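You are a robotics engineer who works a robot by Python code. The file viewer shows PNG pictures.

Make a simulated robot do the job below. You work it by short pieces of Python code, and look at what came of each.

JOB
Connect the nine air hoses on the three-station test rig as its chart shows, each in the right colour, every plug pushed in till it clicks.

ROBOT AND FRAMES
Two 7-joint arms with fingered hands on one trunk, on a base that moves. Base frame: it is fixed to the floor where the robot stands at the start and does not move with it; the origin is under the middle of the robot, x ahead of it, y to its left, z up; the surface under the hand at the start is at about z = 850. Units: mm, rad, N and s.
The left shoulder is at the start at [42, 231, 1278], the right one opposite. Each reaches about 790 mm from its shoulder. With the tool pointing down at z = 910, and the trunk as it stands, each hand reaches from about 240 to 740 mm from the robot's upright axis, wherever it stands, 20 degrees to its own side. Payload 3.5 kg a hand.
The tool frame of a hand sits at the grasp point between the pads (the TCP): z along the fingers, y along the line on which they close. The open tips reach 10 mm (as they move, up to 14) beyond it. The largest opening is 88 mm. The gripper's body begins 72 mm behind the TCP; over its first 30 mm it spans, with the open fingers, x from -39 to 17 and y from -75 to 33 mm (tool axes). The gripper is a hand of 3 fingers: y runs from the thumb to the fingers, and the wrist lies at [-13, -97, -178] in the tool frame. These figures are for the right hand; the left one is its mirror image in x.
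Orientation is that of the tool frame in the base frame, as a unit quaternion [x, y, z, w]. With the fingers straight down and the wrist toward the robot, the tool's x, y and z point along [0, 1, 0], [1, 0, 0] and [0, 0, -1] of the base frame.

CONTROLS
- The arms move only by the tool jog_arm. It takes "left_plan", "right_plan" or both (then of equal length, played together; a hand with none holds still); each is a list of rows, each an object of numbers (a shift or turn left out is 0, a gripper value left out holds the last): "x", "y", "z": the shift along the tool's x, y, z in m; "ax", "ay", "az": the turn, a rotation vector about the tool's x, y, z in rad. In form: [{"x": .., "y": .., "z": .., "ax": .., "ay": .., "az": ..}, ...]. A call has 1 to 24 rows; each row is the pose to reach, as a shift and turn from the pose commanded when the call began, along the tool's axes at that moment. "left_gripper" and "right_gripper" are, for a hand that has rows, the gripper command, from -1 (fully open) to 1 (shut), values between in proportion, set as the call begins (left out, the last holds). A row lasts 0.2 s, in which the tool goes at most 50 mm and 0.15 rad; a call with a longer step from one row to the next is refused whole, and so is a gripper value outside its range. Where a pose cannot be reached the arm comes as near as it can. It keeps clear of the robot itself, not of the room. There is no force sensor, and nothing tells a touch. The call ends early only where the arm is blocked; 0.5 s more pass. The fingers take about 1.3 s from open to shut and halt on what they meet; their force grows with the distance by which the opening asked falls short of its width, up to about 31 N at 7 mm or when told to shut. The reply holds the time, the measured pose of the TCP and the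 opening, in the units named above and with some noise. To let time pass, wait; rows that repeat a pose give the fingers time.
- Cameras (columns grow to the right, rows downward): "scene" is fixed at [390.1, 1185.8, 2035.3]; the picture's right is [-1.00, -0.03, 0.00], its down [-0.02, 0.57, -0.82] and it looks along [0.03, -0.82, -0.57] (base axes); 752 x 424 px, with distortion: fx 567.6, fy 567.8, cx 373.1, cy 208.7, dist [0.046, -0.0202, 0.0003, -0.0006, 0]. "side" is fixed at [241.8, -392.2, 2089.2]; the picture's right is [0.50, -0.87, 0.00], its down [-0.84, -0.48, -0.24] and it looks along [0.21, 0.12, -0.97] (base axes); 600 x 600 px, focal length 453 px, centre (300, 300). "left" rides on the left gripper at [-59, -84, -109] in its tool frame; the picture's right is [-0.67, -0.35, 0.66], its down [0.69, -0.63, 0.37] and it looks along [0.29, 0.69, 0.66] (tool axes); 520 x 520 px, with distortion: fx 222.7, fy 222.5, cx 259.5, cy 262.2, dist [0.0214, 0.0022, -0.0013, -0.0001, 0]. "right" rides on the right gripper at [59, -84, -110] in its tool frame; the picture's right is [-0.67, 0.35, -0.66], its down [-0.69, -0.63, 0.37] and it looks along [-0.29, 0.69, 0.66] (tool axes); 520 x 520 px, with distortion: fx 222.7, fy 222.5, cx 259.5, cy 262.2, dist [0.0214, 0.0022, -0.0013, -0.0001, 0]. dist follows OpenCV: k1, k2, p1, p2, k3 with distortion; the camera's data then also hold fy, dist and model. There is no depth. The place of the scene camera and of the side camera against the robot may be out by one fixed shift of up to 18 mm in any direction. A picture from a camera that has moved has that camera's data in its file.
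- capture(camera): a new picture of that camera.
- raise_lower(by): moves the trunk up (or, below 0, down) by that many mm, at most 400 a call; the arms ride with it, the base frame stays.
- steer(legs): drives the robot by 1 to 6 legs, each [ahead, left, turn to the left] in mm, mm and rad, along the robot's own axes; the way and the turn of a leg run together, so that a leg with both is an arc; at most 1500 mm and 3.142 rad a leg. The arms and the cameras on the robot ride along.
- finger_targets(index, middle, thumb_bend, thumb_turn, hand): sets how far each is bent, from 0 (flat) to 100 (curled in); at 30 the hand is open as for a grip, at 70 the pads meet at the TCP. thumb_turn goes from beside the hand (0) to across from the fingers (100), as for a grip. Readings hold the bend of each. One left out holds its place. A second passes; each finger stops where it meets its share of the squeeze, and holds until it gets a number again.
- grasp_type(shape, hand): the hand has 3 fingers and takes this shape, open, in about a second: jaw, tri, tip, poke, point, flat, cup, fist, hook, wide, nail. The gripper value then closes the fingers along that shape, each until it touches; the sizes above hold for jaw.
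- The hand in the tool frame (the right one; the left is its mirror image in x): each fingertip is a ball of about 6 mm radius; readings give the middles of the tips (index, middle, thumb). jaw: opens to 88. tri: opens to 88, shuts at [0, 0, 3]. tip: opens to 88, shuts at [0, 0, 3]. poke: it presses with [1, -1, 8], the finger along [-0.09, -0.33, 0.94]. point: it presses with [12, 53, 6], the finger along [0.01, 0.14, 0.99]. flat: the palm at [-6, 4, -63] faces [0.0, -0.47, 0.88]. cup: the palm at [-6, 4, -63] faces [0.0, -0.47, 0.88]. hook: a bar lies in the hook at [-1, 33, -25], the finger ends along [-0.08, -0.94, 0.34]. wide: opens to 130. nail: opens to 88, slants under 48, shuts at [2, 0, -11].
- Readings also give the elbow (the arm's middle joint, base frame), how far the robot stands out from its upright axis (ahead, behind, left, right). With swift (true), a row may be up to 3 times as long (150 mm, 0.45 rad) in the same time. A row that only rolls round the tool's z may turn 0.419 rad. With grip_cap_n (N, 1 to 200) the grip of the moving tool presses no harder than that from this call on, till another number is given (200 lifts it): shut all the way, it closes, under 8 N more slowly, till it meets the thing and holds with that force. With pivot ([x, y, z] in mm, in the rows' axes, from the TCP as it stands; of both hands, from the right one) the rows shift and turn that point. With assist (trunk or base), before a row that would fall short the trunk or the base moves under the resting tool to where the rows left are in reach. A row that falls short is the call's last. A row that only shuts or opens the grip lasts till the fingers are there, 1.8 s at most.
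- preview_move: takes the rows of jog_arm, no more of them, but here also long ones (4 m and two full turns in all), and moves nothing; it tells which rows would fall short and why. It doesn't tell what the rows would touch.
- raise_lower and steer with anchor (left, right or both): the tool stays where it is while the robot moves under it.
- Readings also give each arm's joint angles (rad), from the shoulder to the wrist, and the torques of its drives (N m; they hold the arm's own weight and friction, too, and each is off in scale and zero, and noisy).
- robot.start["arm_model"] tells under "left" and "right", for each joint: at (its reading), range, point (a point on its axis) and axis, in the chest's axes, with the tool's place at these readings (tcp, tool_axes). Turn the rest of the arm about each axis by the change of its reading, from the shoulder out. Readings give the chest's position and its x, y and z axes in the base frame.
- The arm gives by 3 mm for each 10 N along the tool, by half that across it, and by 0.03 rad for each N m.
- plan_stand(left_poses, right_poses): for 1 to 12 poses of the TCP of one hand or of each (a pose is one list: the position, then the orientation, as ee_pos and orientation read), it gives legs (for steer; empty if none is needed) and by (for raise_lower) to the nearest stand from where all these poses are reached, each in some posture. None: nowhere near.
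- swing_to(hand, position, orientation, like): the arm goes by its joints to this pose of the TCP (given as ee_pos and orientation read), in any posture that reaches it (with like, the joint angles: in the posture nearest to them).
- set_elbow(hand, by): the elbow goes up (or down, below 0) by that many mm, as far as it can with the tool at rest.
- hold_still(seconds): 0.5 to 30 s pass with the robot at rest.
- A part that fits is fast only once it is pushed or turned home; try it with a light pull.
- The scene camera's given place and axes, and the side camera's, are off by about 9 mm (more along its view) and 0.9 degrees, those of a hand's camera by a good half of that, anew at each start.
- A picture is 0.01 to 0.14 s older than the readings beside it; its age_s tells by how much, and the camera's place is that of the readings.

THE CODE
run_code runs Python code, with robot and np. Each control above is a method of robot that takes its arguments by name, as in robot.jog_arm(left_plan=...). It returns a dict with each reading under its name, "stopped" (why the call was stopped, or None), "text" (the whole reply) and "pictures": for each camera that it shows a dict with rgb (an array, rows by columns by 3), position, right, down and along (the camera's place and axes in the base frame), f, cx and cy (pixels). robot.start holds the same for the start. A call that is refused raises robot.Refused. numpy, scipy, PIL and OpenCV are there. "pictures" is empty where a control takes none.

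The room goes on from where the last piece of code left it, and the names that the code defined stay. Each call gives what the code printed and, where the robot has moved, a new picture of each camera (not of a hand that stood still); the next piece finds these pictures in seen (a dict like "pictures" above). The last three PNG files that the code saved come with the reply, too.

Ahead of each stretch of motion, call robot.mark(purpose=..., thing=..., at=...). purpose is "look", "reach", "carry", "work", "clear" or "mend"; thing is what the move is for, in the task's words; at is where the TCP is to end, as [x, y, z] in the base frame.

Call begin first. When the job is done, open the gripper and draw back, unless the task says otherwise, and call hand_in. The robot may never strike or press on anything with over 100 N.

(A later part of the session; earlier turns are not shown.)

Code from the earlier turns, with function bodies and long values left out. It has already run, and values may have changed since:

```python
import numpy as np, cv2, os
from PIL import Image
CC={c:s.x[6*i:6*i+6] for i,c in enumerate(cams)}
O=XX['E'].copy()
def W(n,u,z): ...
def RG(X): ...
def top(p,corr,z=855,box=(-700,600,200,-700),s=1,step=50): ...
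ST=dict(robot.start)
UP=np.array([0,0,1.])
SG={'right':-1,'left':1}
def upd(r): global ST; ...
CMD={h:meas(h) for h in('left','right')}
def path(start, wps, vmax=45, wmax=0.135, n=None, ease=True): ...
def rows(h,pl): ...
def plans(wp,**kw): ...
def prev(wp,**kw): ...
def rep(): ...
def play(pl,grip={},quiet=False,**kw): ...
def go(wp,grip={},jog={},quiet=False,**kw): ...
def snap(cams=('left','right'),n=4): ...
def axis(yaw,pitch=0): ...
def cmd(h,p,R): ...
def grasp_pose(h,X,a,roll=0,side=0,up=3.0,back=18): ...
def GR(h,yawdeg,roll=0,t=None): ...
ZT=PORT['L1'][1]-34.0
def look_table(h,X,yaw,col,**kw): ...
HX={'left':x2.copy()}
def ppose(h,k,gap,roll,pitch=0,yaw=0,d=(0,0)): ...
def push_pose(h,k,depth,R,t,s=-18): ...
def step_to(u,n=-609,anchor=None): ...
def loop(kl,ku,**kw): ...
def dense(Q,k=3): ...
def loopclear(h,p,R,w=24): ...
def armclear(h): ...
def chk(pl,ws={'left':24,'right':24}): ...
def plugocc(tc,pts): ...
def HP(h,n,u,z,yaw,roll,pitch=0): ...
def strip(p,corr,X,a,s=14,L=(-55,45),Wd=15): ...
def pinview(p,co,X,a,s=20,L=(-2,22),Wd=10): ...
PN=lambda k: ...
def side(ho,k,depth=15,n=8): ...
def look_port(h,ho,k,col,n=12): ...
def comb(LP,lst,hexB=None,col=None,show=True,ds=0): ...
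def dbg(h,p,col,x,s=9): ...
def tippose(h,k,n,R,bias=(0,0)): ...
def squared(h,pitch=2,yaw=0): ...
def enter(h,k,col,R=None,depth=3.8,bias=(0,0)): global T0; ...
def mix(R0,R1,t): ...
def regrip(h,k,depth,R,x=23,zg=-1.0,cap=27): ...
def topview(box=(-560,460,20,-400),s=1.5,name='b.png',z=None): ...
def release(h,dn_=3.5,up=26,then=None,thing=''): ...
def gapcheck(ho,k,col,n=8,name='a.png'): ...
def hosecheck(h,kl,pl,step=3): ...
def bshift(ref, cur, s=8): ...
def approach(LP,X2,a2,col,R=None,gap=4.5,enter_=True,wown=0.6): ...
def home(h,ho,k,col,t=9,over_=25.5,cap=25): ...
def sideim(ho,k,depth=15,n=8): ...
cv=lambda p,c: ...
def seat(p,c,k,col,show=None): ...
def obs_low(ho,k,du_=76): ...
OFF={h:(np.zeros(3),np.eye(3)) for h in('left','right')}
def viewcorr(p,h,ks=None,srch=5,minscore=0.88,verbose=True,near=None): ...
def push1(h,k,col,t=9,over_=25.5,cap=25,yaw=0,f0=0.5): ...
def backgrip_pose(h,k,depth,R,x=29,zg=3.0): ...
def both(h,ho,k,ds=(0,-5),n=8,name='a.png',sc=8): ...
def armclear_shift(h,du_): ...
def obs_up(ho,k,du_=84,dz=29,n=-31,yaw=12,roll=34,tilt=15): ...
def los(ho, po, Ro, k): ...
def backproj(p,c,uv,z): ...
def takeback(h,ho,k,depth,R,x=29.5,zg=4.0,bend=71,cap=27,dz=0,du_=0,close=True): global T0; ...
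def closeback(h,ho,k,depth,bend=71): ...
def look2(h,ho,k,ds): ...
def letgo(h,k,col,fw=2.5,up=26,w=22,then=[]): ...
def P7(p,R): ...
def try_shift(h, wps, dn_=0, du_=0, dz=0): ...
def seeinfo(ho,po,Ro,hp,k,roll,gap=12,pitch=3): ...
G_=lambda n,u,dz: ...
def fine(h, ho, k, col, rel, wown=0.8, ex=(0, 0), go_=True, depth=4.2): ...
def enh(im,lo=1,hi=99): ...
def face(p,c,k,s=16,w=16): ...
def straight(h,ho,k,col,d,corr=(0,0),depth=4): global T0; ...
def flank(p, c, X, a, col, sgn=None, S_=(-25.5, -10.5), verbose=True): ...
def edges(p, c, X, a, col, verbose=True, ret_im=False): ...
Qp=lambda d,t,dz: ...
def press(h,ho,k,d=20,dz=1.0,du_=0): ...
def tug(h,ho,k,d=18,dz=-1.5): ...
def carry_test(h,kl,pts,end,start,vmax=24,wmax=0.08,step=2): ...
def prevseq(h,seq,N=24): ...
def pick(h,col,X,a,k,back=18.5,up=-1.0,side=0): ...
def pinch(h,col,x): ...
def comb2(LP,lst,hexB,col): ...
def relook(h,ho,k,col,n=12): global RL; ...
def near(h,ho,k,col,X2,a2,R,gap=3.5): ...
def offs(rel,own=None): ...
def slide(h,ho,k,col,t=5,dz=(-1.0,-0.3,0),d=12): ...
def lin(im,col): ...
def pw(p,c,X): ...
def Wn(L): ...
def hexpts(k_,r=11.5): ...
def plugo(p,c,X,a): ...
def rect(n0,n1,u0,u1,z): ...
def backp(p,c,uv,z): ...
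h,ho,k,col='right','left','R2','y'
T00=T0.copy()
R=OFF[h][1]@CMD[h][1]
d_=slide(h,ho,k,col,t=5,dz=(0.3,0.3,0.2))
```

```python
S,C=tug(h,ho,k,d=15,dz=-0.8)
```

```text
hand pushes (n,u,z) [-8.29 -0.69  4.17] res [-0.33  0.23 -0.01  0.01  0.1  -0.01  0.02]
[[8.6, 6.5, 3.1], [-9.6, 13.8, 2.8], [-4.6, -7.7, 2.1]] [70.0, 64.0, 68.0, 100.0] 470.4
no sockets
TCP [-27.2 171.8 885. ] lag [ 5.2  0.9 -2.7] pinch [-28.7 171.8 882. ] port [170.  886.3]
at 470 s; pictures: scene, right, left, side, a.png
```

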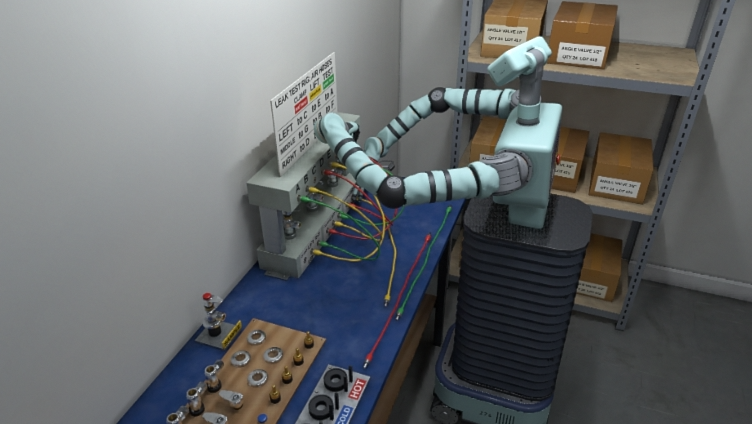

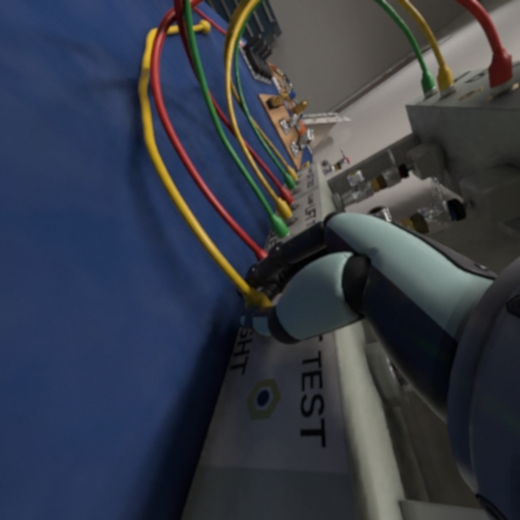

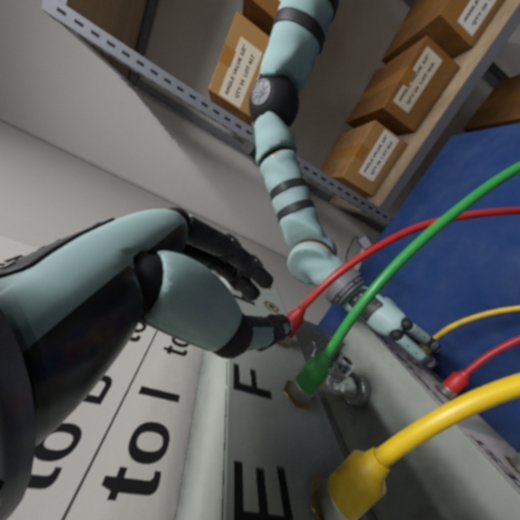

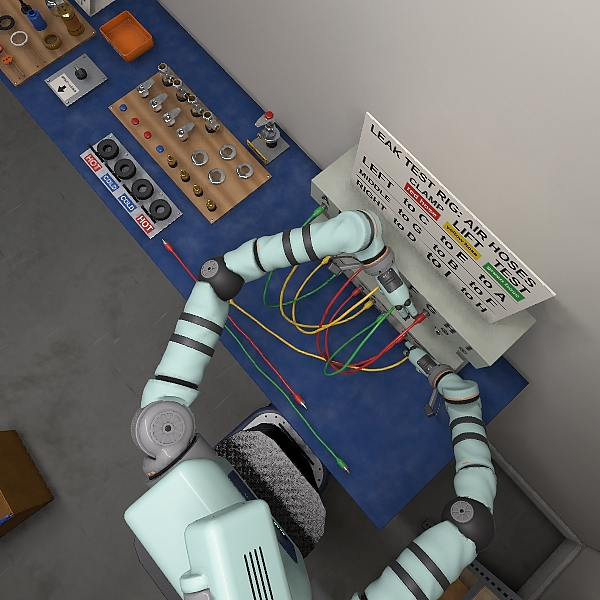

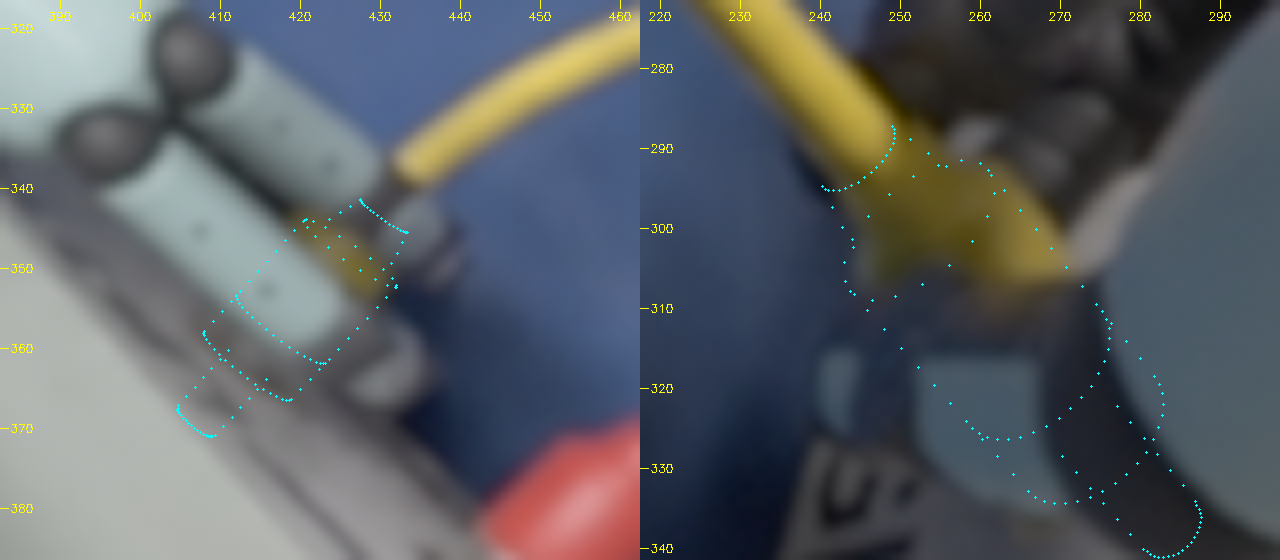

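```python
letgo(h,k,col,fw=4.5,w=22)
q,co=gapcheck(ho,k,col,n=16)
for k_,cl in (('R2','y'),('R1','r')): seat(q,co,k_,cl)
P=topview(); rep()
```

```text
no sockets
R2 left shoulder n 0.75 lat [0.2 0.2] [ 0.9 -1.8] dist 417.0 behind 15.0 rms 1.11
R1 left shoulder n -0.48 lat [0.2 0.1] [-1.7 -1.2] dist 393.0 behind 16.0 rms 0.56
left nuz [ -50.5   69.4 1171.9] err [-1.  -2.8  0.9] rot(mrad) [-2.  0. -0.] w 23.2 q [1.326, 0.878, -0.73, 1.265, 2.623, -1.504, -0.775] elbow [-302. -212. 1205.]
right nuz [-34.7 178.8 911.1] err [-1.3  0.3 -1.8] rot(mrad) [ 0. -2. -1.] w 24.5 q [1.67, 0.501, -2.108, 1.079, 0.093, 0.62, 1.038] elbow [-255.  441. 1231.]
clock 472.5 chest [-612.8  178.4 1211.4]
at 473 s; pictures: scene, right, side, a.png, b.png
```

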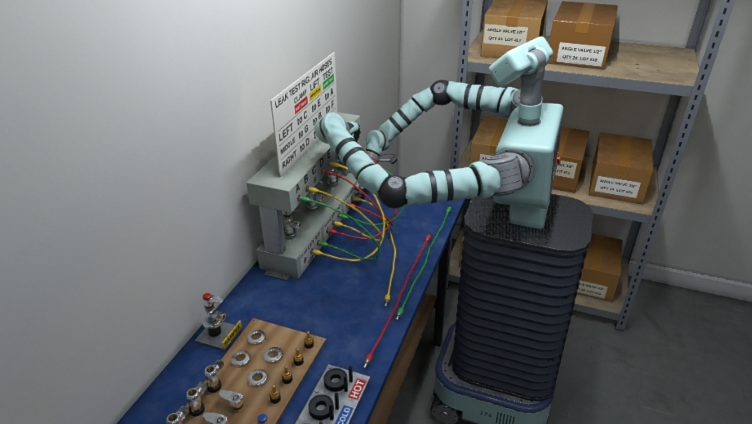

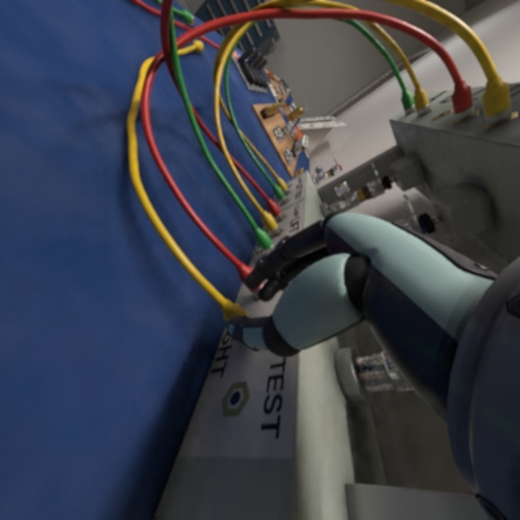

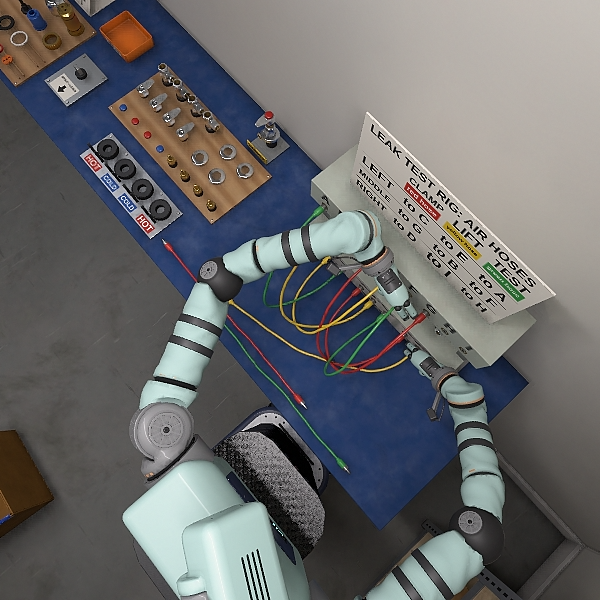

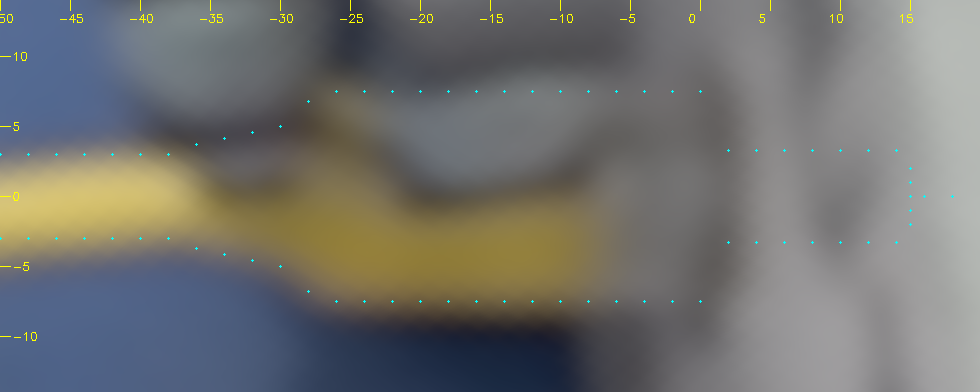

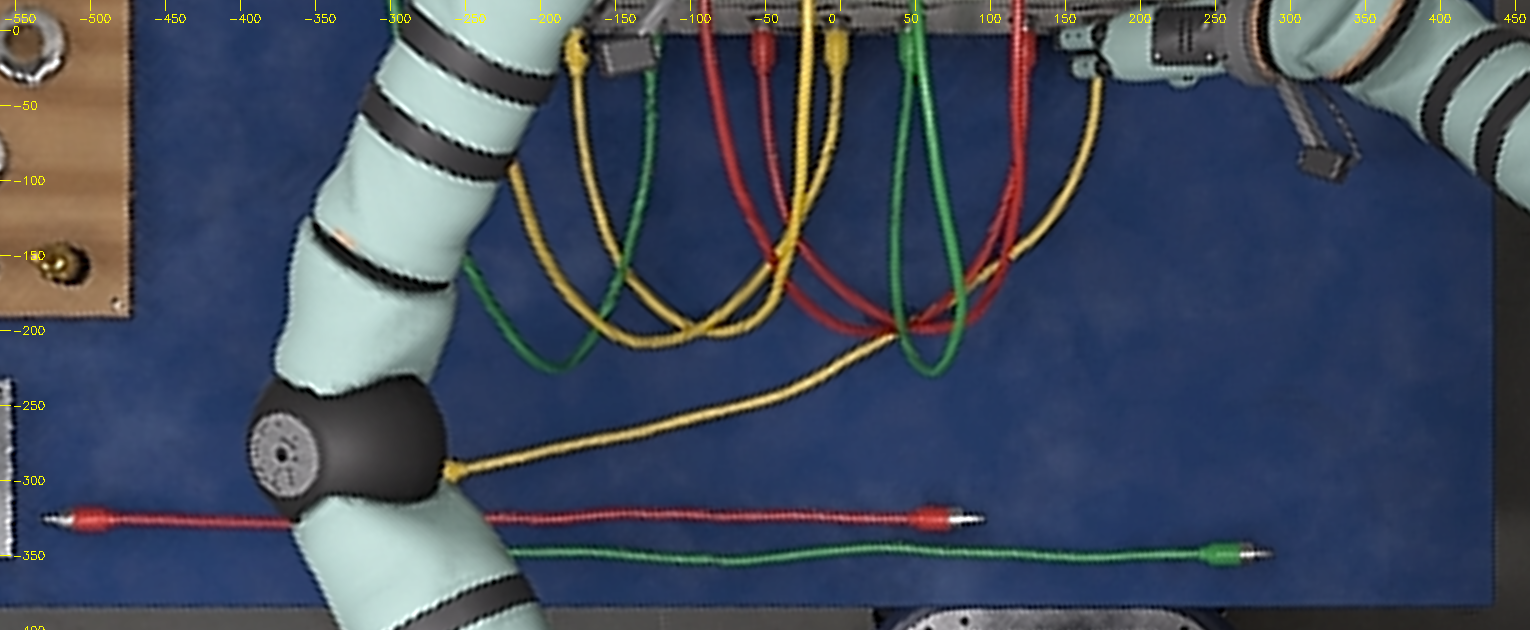

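```python
h,ho,k,col='left','right','I','y'
for hh in('left','right'): OFF[hh]=(np.zeros(3),np.eye(3))
HX[h]=np.array([19,-2.5,1.2,-0.02,-0.03])
S=snap(('scene',),8); Image.fromarray(top(S['scene'],CC['scene'],ZT+7,(-380,-180,-230,-380),5,10)).save('a.png')
X,a=W(-298,-285,ZT+7.5),axis(np.radians(98))
po,Ro=obs_up(ho,k,dz=31); print(RG(po),seeinfo(ho,po,Ro,h,k,-6))
gp,gR=grasp_pose(h,X,a,roll=2,side=0,up=-0.8,back=18.5)
wl=[(W(-120,-20,1190),GR(h,8,18,12)),(W(-225,-150,1130),GR(h,42,12,8)),(W(-285,-235,1005),GR(h,78,6,3)),(W(-297,-262,925),GR(h,95,3,0)),(gp+30*UP,gR)]
wr=[(W(-50,240,955),GR(ho,3,18,10)),(W(-50,300,1050),GR(ho,8,27,13)),(po,Ro)]
pl=plans({h:wl,ho:wr},vmax=42,wmax=0.125); chk(pl); r=prev({h:wl,ho:wr},vmax=42,wmax=0.125)
pts=[(-291,-276,885,93,2,3),(-255,-205,990,68,2,16),(-215,-105,1100,42,-2,24),(-180,10,1170,20,-5,26),(-138,130,1182,2,-6,22),(-85,205,1150,-4,-6,12),(-48,219,1126,-2,-6,6)]
W_=carry_test(h,'R2',pts,ppose(h,k,12,-6,4),(gp,gR),vmax=27,wmax=0.09)
prevseq(h,wl+[(gp,gR)]+W_+[push_pose(h,k,22,GR(h,0,-6,5),0)])
```

```text
[ -31.    304.   1153.44] {'cam': array([ -87.,  439., 1184.]), 'd': 239, 'px': array([233., 293.]), 'occ': array([ 5.7,  8.9,  4.9,  0.7,  0.8, 11.7]), 'sin': 0.96, 'clr': (24.5, 'beam', 'f'), 'loop': (173, 'M1G', 'f'), 'los': (99, '')}
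left least clearance ((39.9, 'plugF', 't'), 0) of 18
right least clearance ((18.6, 'plugR2', 'f'), 0) of 18
hand gap 198.7
left loops ((38, 'L3A', 'f'), 11)
right loops ((47, 'R1D', 'f'), 0)
18 every row is in reach
left fingertips at the last pose, as now bent (base frame): [[414.0, -91.0, 886.0], [417.0, -77.0, 886.0], [381.0, -79.0, 886.0]]
right fingertips at the last pose, as now bent (base frame): [[462.0, -690.0, 1159.0], [475.0, -694.0, 1162.0], [463.0, -721.0, 1142.0]]
30 clear ((27.3, 'beam', 'p'), 29) loops ((5, 'L3A', 'f'), 6)
[-297 -282  867] apex -292 Rend 542 M3F:43@0.3 M2B:80@0.3 M1G:62@0.3 R1D:35@0.2 L3A:84@0.4 L2E:86@0.4
[-284 -265  906] apex -287 Rend 259 M3F:52@0.3 M2B:86@0.4 M1G:71@0.4 R1D:43@0.2 L3A:71@0.4 L2E:87@0.4
[-272 -241  943] apex -292 Rend 212 M3F:61@0.3 M2B:81@0.4 M1G:79@0.4 R1D:48@0.1 L3A:53@0.4 L2E:83@0.4
[-258 -213  980] apex -297 Rend 189 M3F:67@0.3 M2B:66@0.5 M1G:83@0.4 R1D:48@0.0 L3A:36@0.5 L2E:78@0.4
[-245 -181 1021] apex -300 Rend 163 M3F:68@0.3 M2B:51@0.6 M1G:82@0.4 R1D:48@0.0 L3A:50@0.5 L2E:75@0.5
[-231 -146 1061] apex -302 Rend 151 M3F:64@0.4 M2B:60@0.6 M1G:77@0.4 R1D:48@0.0 L3A:87@0.6 L2E:75@0.5
[-216 -108 1098] apex -303 Rend 147 M3F:59@0.4 M2B:93@0.6 M1G:73@0.4 R1D:48@0.0 L3A:128@0.6 L2E:80@0.6
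[-203  -66 1131] apex -302 Rend 143 M3F:56@0.5 M2B:135@0.7 M1G:71@0.5 R1D:48@0.0 L3A:174@0.6 L2E:88@0.6
[-190  -21 1159] apex -300 Rend 141 M3F:58@0.5 M2B:170@0.0 M1G:72@0.5 R1D:48@0.0 L3A:221@0.7 L2E:94@0.7
[-173   29 1173] apex -298 Rend 146 M3F:66@0.5 M2B:170@0.0 M1G:78@0.5 R1D:48@0.0 L3A:267@0.7 L2E:105@0.8
[-155   81 1180] apex -294 Rend 154 M3F:80@0.6 M2B:170@0.0 M1G:85@0.5 R1D:48@0.0 L3A:292@0.0 L2E:128@0.8
[-137  133 1182] apex -289 Rend 166 M3F:102@0.5 M2B:170@0.0 M1G:88@0.8 R1D:48@0.0 L3A:292@0.0 L2E:160@0.8
[-111  178 1168] apex -282 Rend 182 M3F:120@0.3 M2B:170@0.0 M1G:91@0.8 R1D:48@0.0 L3A:292@0.0 L2E:188@0.8
[ -76  211 1143] apex -272 Rend 198 M3F:122@0.0 M2B:170@0.0 M1G:103@0.9 R1D:48@0.0 L3A:292@0.0 L2E:211@0.9
[ -36  220 1123] apex -258 Rend 223 M3F:122@0.0 M2B:170@0.0 M1G:109@0.9 R1D:48@0.0 L3A:292@0.0 L2E:219@0.9
[ -27  220 1121] apex -254 Rend 229 M3F:122@0.0 M2B:170@0.0 M1G:110@0.9 R1D:48@0.0 L3A:292@0.0 L2E:220@0.9
every row is in reach
at 473 s; pictures: scene, side, a.png
```

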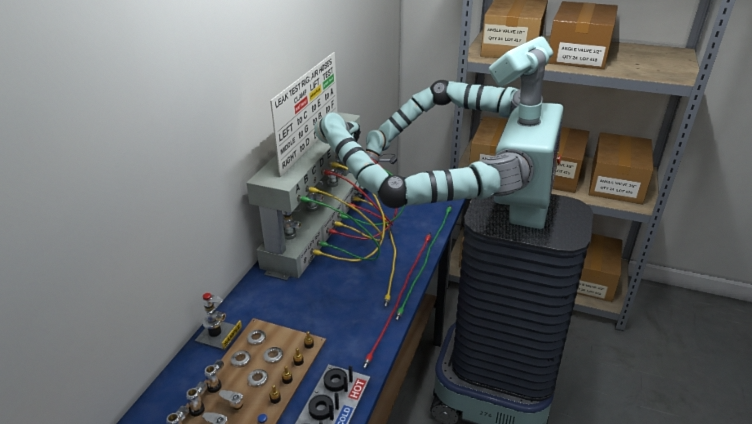

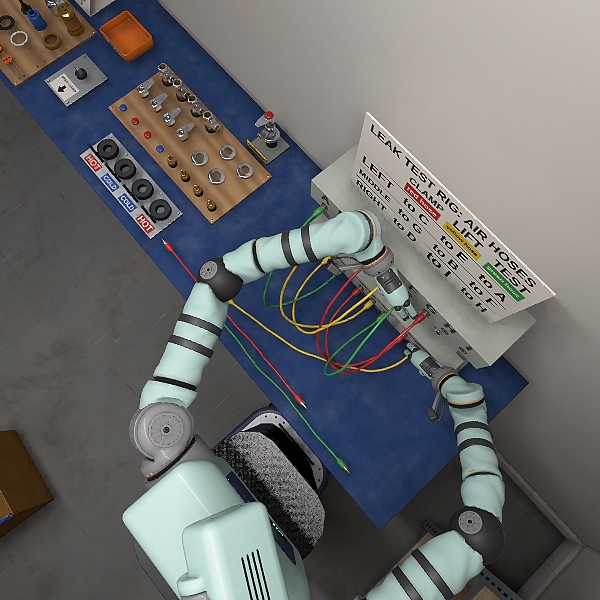

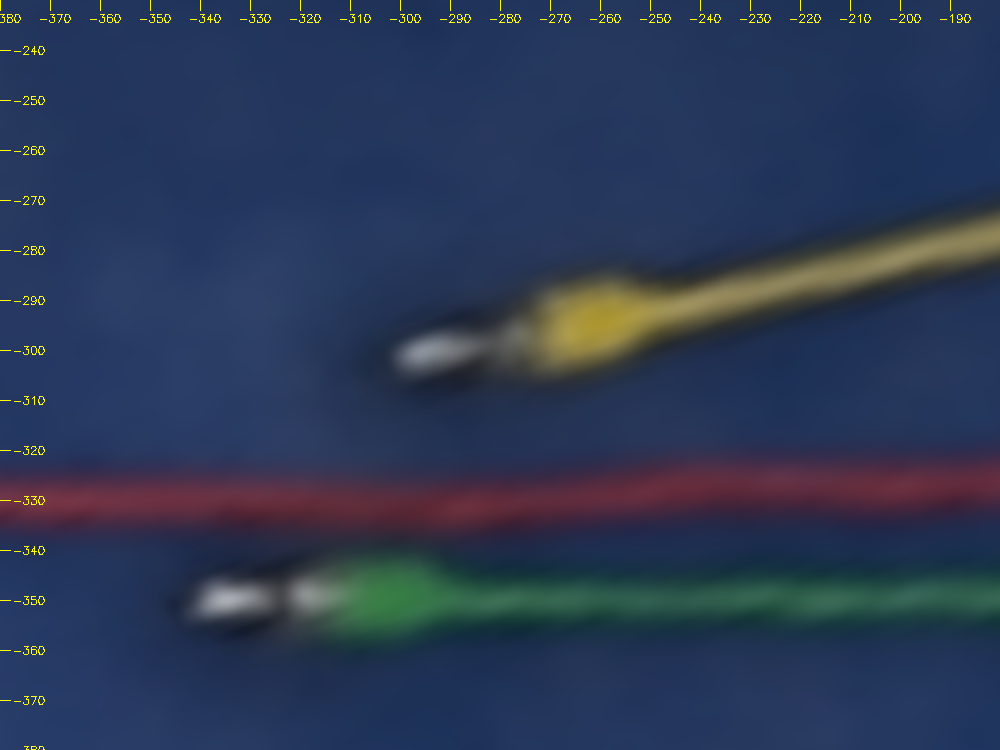

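```python
X,a=W(-298,-283.5,ZT+7.5),axis(np.radians(100))
gp,gR=grasp_pose(h,X,a,roll=2,side=0,up=-0.8,back=18.5)
wl=[(W(-120,-20,1190),GR(h,8,18,12)),(W(-228,-150,1130),GR(h,42,12,8)),(W(-287,-235,1005),GR(h,79,6,3)),(W(-296,-261,925),GR(h,97,3,0)),(gp+30*UP,gR)]
pl=plans({h:wl,ho:wr},vmax=42,wmax=0.125); chk(pl)
robot.mark(purpose='reach',thing='yellow hose free plug',at=[float(v) for v in gp])
play(pl)
f,p,c,im=look_table(h,X,np.radians(100),col); Image.fromarray(im).save('a.png')
```

```text
left least clearance ((40.1, 'plugF', 't'), 0) of 18
right least clearance ((18.6, 'plugR2', 'f'), 0) of 18
hand gap 198.9
left loops ((40, 'M3F', 't'), 0)
right loops ((47, 'R1D', 'f'), 0)
left nuz [-293.8 -263.4  888.7] err [ 0.9  1.9 -0.3] rot(mrad) [-6.  1.  2.] w 23.2 q [-0.916, 2.238, -0.04, 2.203, 2.653, 0.677, -0.782] elbow [-486. -315. 1334.]
right nuz [ -31.1  301.9 1153.3] err [-0.1 -2.1 -0.1] rot(mrad) [-6.  1.  1.] w 24.5 q [1.82, 0.972, -1.944, 1.103, -0.082, 1.363, 0.782] elbow [-301.  552. 1311.]
clock 477.1 chest [-614.8  177.5 1211.8]
left sock {'L1': 0.96} shift [0.35 0.08 1.1 ] [ 2.35 -1.44 -0.8 ] res 0.1
left actual [-294.04 -265.05  887.97] off [ 0.72  0.23 -1.05] [-3.6   0.59  3.47]
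plug [-298.   -284.07] yaw deg 98.7 rms 1.77
at 477 s; pictures: scene, right, left, side, a.png
```

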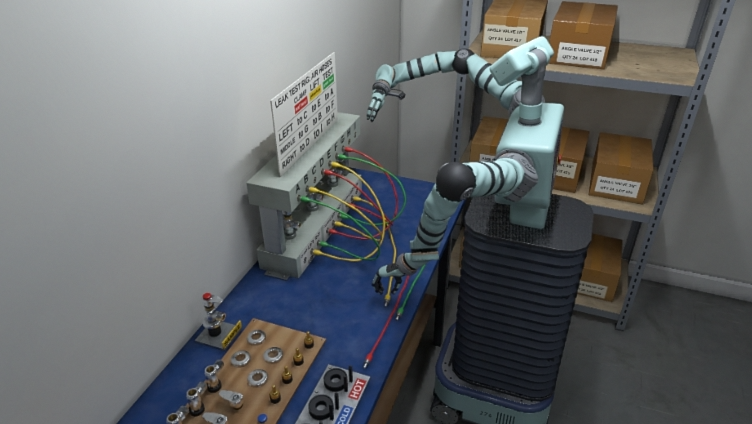

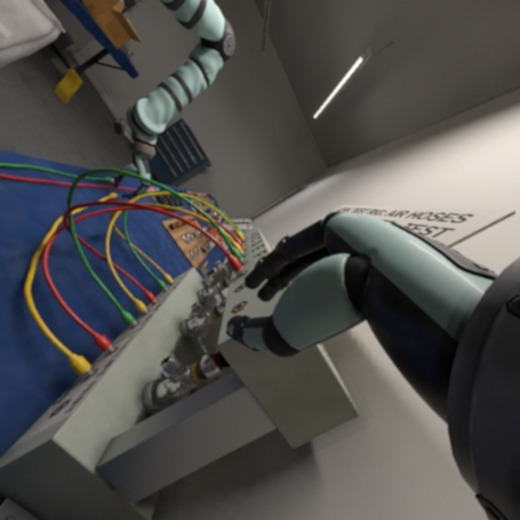

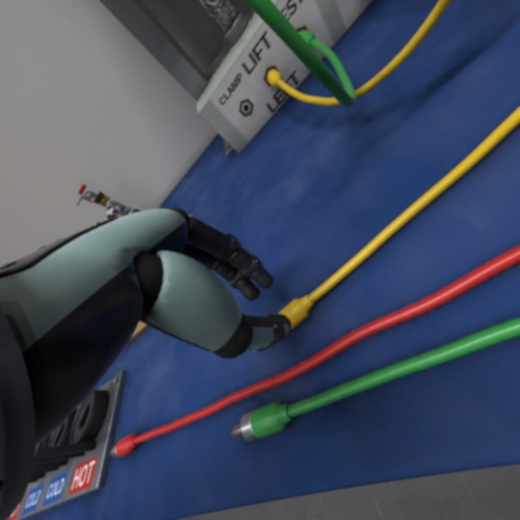

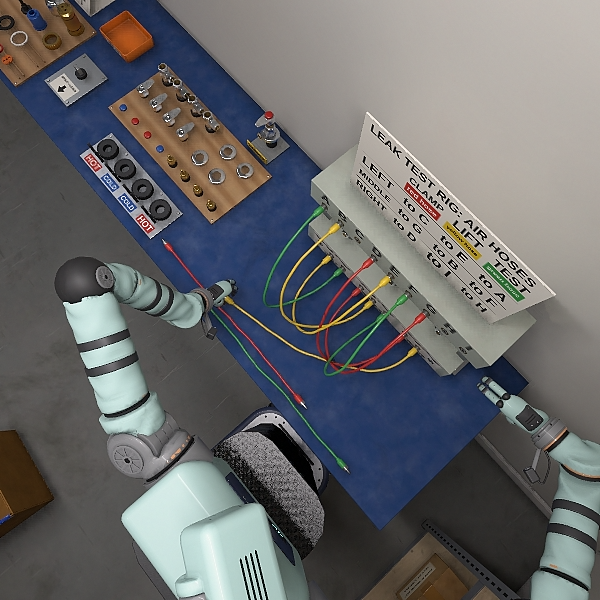

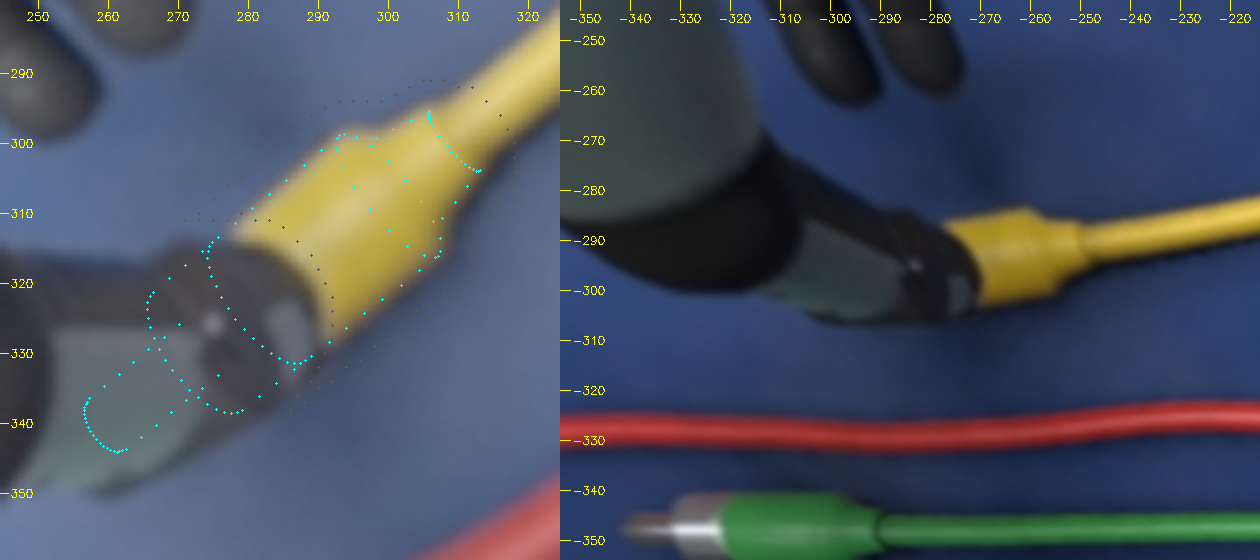

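```python
x=pick(h,col,f[0],axis(np.radians(99)),k); print(x); rep()
if x is not None:
    HX[h]=np.array([x[0]+0.3,x[1]-0.5,1.2,-0.02,-0.03]); OFF[h]=(np.zeros(3),np.eye(3))
    pts=[(-295,-276,885,93,2,3),(-274,-205,990,68,2,16),(-235,-105,1105,42,-2,24),(-188,10,1172,20,-5,26),(-138,130,1182,2,-6,22),(-85,205,1150,-4,-6,12),(-48,219,1126,-2,-6,6)]
    W_=[HP(h,*p_) for p_ in pts]+[ppose(h,k,12,-6,4)]
    pl=plans({h:W_},vmax=27,wmax=0.09); chk(pl,{'left':9,'right':24}); prevseq(h,W_+[push_pose(h,k,22,GR(h,0,-6,5),0)])
```

```text
left sock {'L1': 0.97} shift [-0.01  0.08 -0.06] [0.03 0.2  0.15] res 0.0
left actual [-297.94 -264.94  860.57] off [-2.14  1.09  0.7 ] [-2.32 -3.95  0.3 ]
left shoulder [18.67  3.03  1.58] pitch,yaw [-1.39  0.57] +- [1.25 0.98] at s=-18 [0.68 2.85 2.01] rms 0.56
tips [[-5.7, 17.1, 2.7], [9.5, 17.4, 2.4], [-0.6, -16.5, 1.7]]
t 479.8 w 10.7 [[-5.1, 10.2, 3.7], [9.3, 10.5, 3.4], [0.3, -12.8, 2.7]]
left shoulder [18.6  -1.22  0.69] pitch,yaw [-2.33 -0.7 ] +- [0.87 0.69] at s=-18 [ 0.62 -1.    1.42] rms 0.67
[18.6  -1.22  0.69 -0.04 -0.01]
left nuz [-298.  -264.1  860.7] err [-2.2  1.9  0.8] rot(mrad) [-1. -4.  1.] w 10.7 q [-1.157, 2.491, -0.003, 2.128, 2.377, 0.848, -0.436] elbow [-416. -280. 1323.]
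right nuz [ -31.   302.1 1153.3] err [-0.  -1.9 -0.1] rot(mrad) [-6.  1.  1.] w 24.5 q [1.836, 0.969, -1.974, 1.105, -0.058, 1.367, 0.768] elbow [-304.  552. 1313.]
clock 479.8 chest [-614.5  177.7 1211.6]
left least clearance ((27.3, 'beam', 'p'), 29) of 30
hand gap 24.9
left loops ((23, 'L3A', 'f'), 6)
left hand would fall short: row 8, 9, 10, 11, 12, 13, 14, 15, 16, 17, 18, 19, 20, 21, 22, 23, 24 (row 8: joint 2, 4 at its end (1 is at the shoulder); short by 48.0 mm and 0.14 rad; another posture of the arm reaches the last pose; with assist the robot looks 
   at [-263. -136. 1054.]
at 480 s; pictures: scene, left, side, a.png, t.png
```

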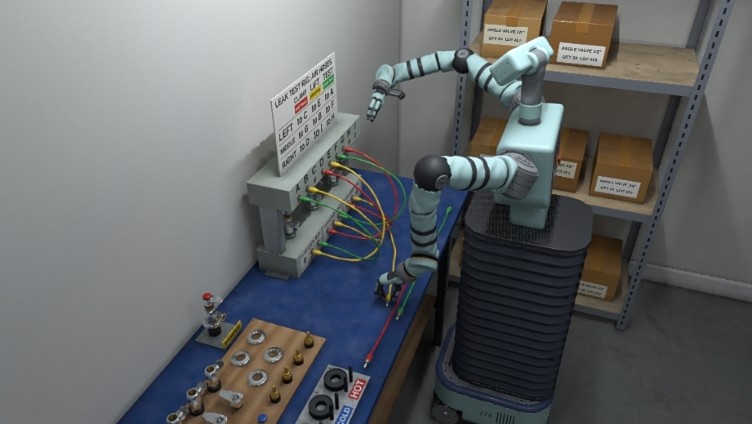

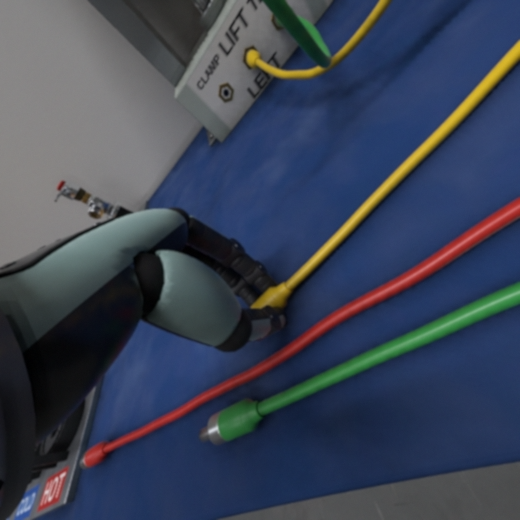

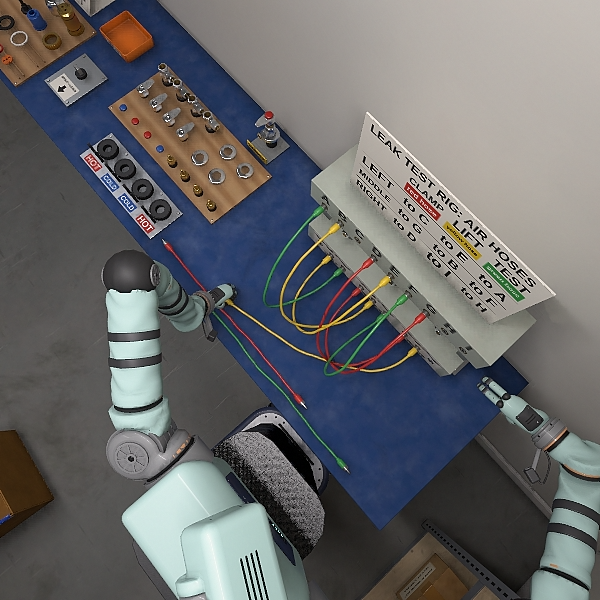

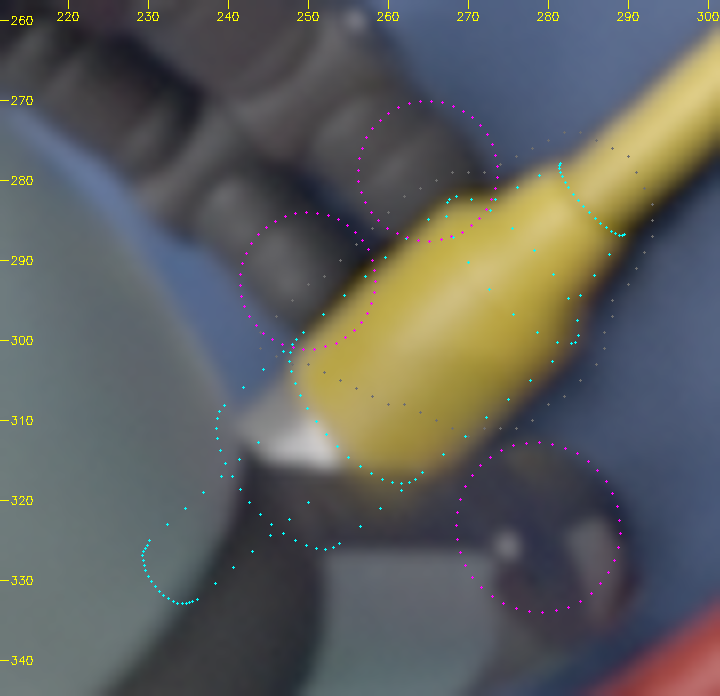

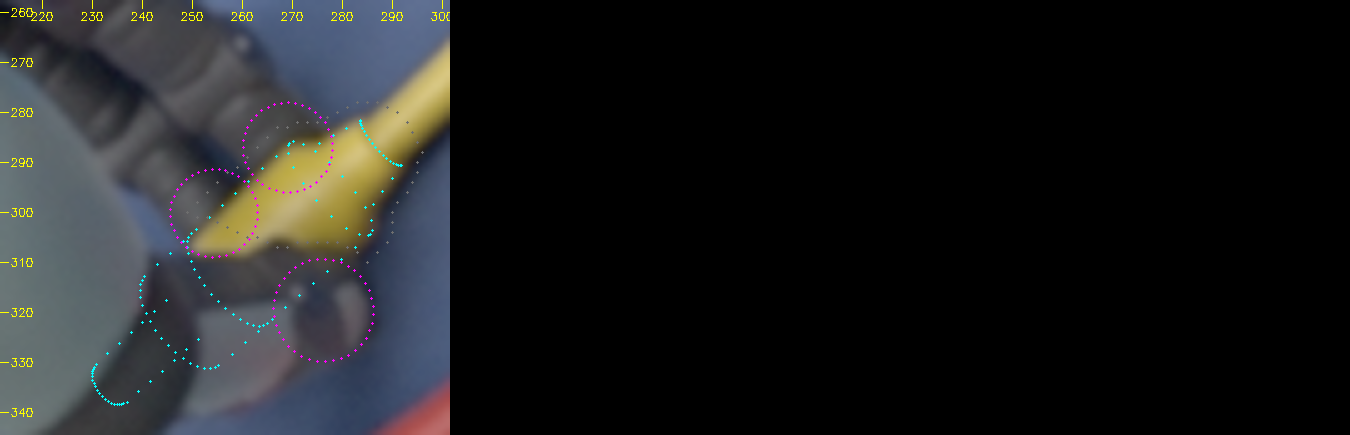

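```python
def shoulder(h): return np.array(ST['chest position'])+np.array(ST['chest axes']).T@np.array([39,238*SG[h],1.6])
def wdist(h,p,R): return np.linalg.norm(p+R@np.array([13*SG[h],-97,-178.])-shoulder(h))
print(RG(shoulder(h)),wdist(h,*CMD[h]))
def tryp(pts,prevw=True):
    W_=[HP(h,*p_) for p_ in pts]+[ppose(h,k,12,-6,4)]; pl=path(CMD[h],W_,vmax=27,wmax=0.09)
    print(len(pl),'wd',[int(wdist(h,*q)) for q in pl[::2]],'\n   loops',[loopclear(h,*q,9)[0][0] for q in pl[::2]])
    if prevw: prevseq(h,W_+[push_pose(h,k,22,GR(h,0,-6,5),0)])
    return W_
tryp(pts,False)
for pts2 in ([(-295,-276,885,92,2,3),(-262,-245,995,62,2,14),(-205,-170,1110,36,-2,20),(-165,-20,1178,16,-5,24),(-132,130,1182,2,-6,22),(-85,205,1150,-4,-6,12),(-48,219,1126,-2,-6,6)],
             [(-295,-276,885,92,2,3),(-272,-240,995,60,4,12),(-215,-160,1115,32,2,18),(-165,-20,1180,14,-3,22),(-132,130,1182,2,-6,22),(-85,205,1150,-4,-6,12),(-48,219,1126,-2,-6,6)]):
    W_=tryp(pts2)
```

```text
[-576.33  -60.43 1210.01] 320.73726202238964
30 wd [317, 298, 270, 245, 232, 230, 241, 261, 290, 326, 367, 410, 463, 522, 573] 
   loops [79, 52, 32, 23, 32, 50, 80, 76, 85, 71, 73, 75, 74, 83, 85]
33 wd [317, 305, 295, 288, 286, 294, 307, 316, 324, 335, 351, 372, 398, 437, 494, 551, 582] 
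   loops [79, 58, 43, 33, 27, 18, 40, 57, 79, 79, 78, 66, 72, 72, 78, 84, 85]
every row is in reach
33 wd [317, 305, 295, 288, 283, 289, 303, 315, 325, 340, 358, 375, 398, 435, 493, 551, 582] 
   loops [79, 58, 45, 38, 35, 29, 47, 65, 85, 84, 81, 66, 72, 72, 78, 84, 85]
left hand would fall short: row 17, 18, 19, 20, 21, 22, 23, 24 (row 17: joint 2 at its end (1 is at the shoulder); short by 14.0 mm and 0.017 rad; another posture of the arm reaches the last pose; with assist the robot looks for a place from which the rows are
   at [-161.   87. 1176.]
at 480 s; pictures: scene, side
```

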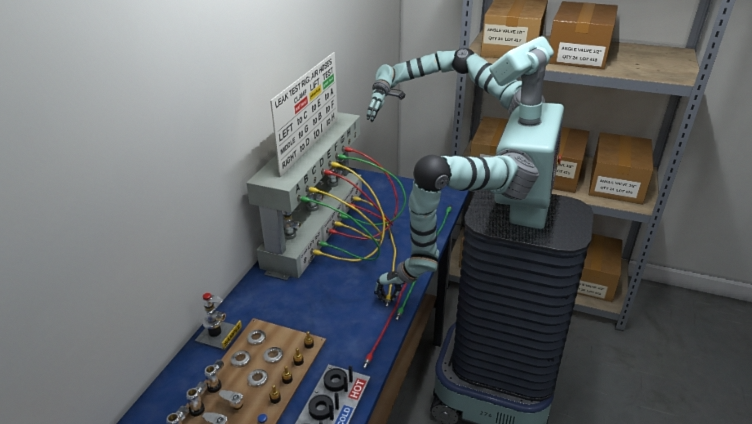

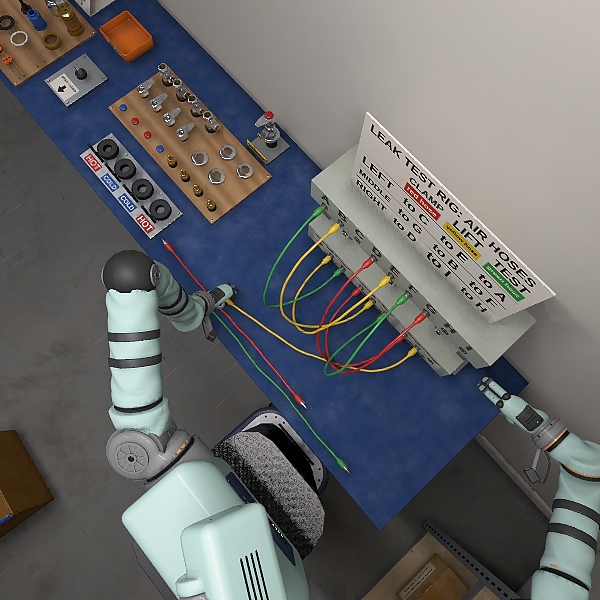

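```python
pts=[(-295,-276,885,92,2,3),(-263,-240,995,62,2,14),(-208,-160,1110,36,-2,21),(-165,-20,1176,16,-5,24),(-132,130,1180,2,-6,22),(-85,205,1150,-4,-6,12),(-48,219,1126,-2,-6,6)]
W_=tryp(pts); carry_test(h,'R2',pts,ppose(h,k,12,-6,4),CMD[h],vmax=27,wmax=0.09,step=3)
pl=plans({h:W_},vmax=27,wmax=0.09)
r=robot.preview_move(left_plan=rows(h,pl[h][:24])); print(r['text'][:400]); print([k_ for k_ in r.keys()])
```

```text
33 wd [317, 305, 294, 286, 282, 285, 296, 306, 317, 333, 352, 372, 398, 438, 495, 551, 582] 
   loops [79, 58, 42, 32, 25, 18, 42, 60, 76, 79, 76, 64, 70, 70, 78, 84, 85]
left hand would fall short: row 17, 18, 19, 20, 21, 22, 23, 24 (row 17: joint 1, 2 at its end (1 is at the shoulder); short by 20.0 mm and 0.035 rad; another posture of the arm reaches the last pose; with assist the robot looks for a place from which the rows 
   at [-161.   91. 1174.]
33 clear ((27.3, 'beam', 'p'), 32) loops ((18, 'L3A', 'f'), 10)
[-299 -282  866] apex -294 Rend 590 M3F:43@0.3 M2B:81@0.3 M1G:62@0.3 R1D:35@0.2 L3A:85@0.4 L2E:87@0.4
[-288 -268  913] apex -295 Rend 217 M3F:48@0.3 M2B:87@0.4 M1G:67@0.3 R1D:38@0.2 L3A:75@0.4 L2E:88@0.4
[-273 -252  964] apex -299 Rend 140 M3F:44@0.3 M2B:80@0.4 M1G:62@0.3 R1D:35@0.2 L3A:61@0.5 L2E:80@0.4
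[-251 -226 1024] apex -298 Rend 114 M3F:32@0.3 M2B:75@0.5 M1G:48@0.4 R1D:31@0.2 L3A:46@0.5 L2E:72@0.5
[-220 -184 1087] apex -289 Rend 105 M3F:22@0.4 M2B:66@0.7 M1G:36@0.4 R1D:31@0.3 L3A:66@0.6 L2E:65@0.5
[-196 -124 1136] apex -286 Rend 105 M3F:22@0.4 M2B:96@0.7 M1G:37@0.4 R1D:41@0.3 L3A:125@0.7 L2E:74@0.6
[-174  -53 1170] apex -285 Rend 117 M3F:32@0.5 M2B:152@0.7 M1G:46@0.5 R1D:48@0.1 L3A:193@0.7 L2E:91@0.6
[-155   25 1178] apex -287 Rend 139 M3F:53@0.5 M2B:170@0.0 M1G:64@0.5 R1D:48@0.0 L3A:261@0.5 L2E:97@0.8
[-140  104 1180] apex -289 Rend 165 M3F:85@0.6 M2B:170@0.0 M1G:84@0.8 R1D:48@0.0 L3A:292@0.0 L2E:137@0.8
[-108  176 1168] apex -281 Rend 189 M3F:120@0.3 M2B:170@0.0 M1G:89@0.8 R1D:48@0.0 L3A:292@0.0 L2E:186@0.8
[ -55  218 1129] apex -266 Rend 212 M3F:122@0.0 M2B:170@0.0 M1G:106@0.9 R1D:48@0.0 L3A:292@0.0 L2E:216@0.9
[ -27  220 1121] apex -254 Rend 229 M3F:122@0.0 M2B:170@0.0 M1G:110@0.9 R1D:48@0.0 L3A:292@0.0 L2E:220@0.9
left hand would fall short: row 24 (row 24: joint 2 at its end (1 is at the shoulder); short by 9.0 mm and 0.017 rad; another posture of the arm reaches the last pose; with assist the robot looks for a place from which the rows are in reach)
left fingertips at the last pose, as now bent (base frame): [[405.0, -463.0, 1168.0], [418.0, -466.0, 1173.0], [414.0, -442.0, 1173.0]]
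['stopped', 'text', 'left hand would fall short', 'left fingertips at the last pose, as now bent (base frame)', 'pictures']
at 480 s; pictures: scene, side
```

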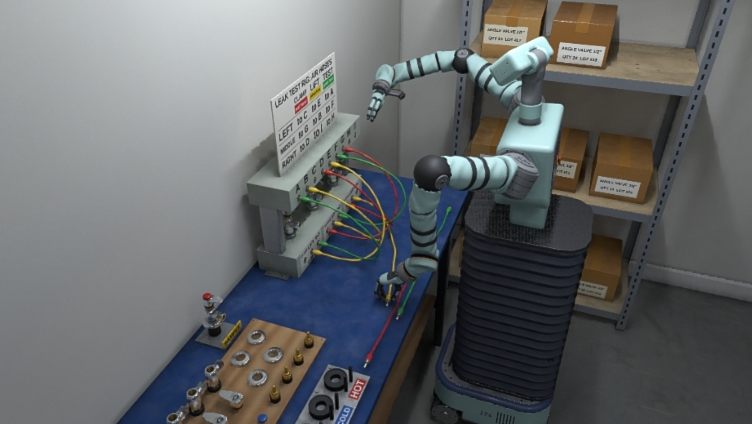

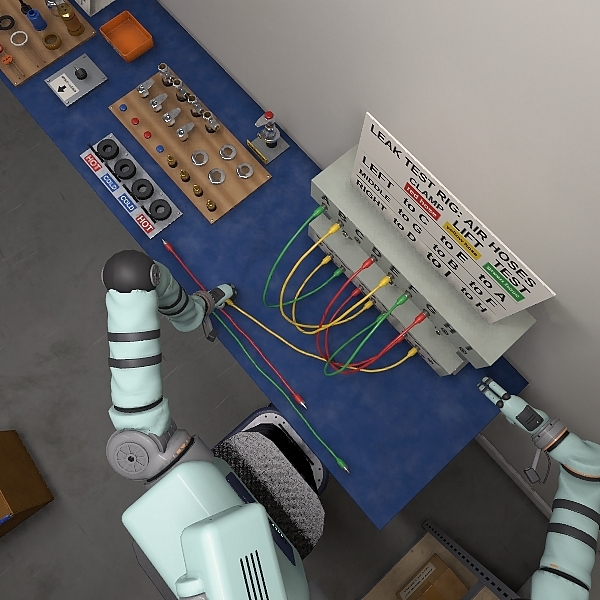

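```python
robot.mark(purpose='carry',thing='yellow hose free plug to port I',at=[float(v) for v in ppose(h,k,12,-6,4)[0]])
go({h:[HP(h,-295,-276,888,93,2,3)]},vmax=14,wmax=0.06,quiet=True)
r=upd(robot.set_elbow(hand=h,by=-210)); print(r['stopped']); rep(); print(ST[h+'_fingertips'])
```

```text
None
left nuz [-293.2 -258.   887.9] err [-0.3 -0.9 -0.7] rot(mrad) [-2.  2.  2.] w 9.7 q [-0.895, 2.039, 0.058, 2.194, 2.85, 0.541, -1.211] elbow [-530. -340. 1307.]
right nuz [ -31.   301.9 1153.2] err [-0.  -2.1 -0.2] rot(mrad) [-6.  1.  1.] w 24.5 q [1.84, 0.969, -1.974, 1.105, -0.059, 1.368, 0.77] elbow [-301.  554. 1312.]
clock 482.1 chest [-614.7  178.2 1210. ]
[[-6.3, 10.6, 2.6], [9.3, 10.5, 3.4], [0.3, -12.8, 2.7]]
at 482 s; pictures: scene, left, side
```

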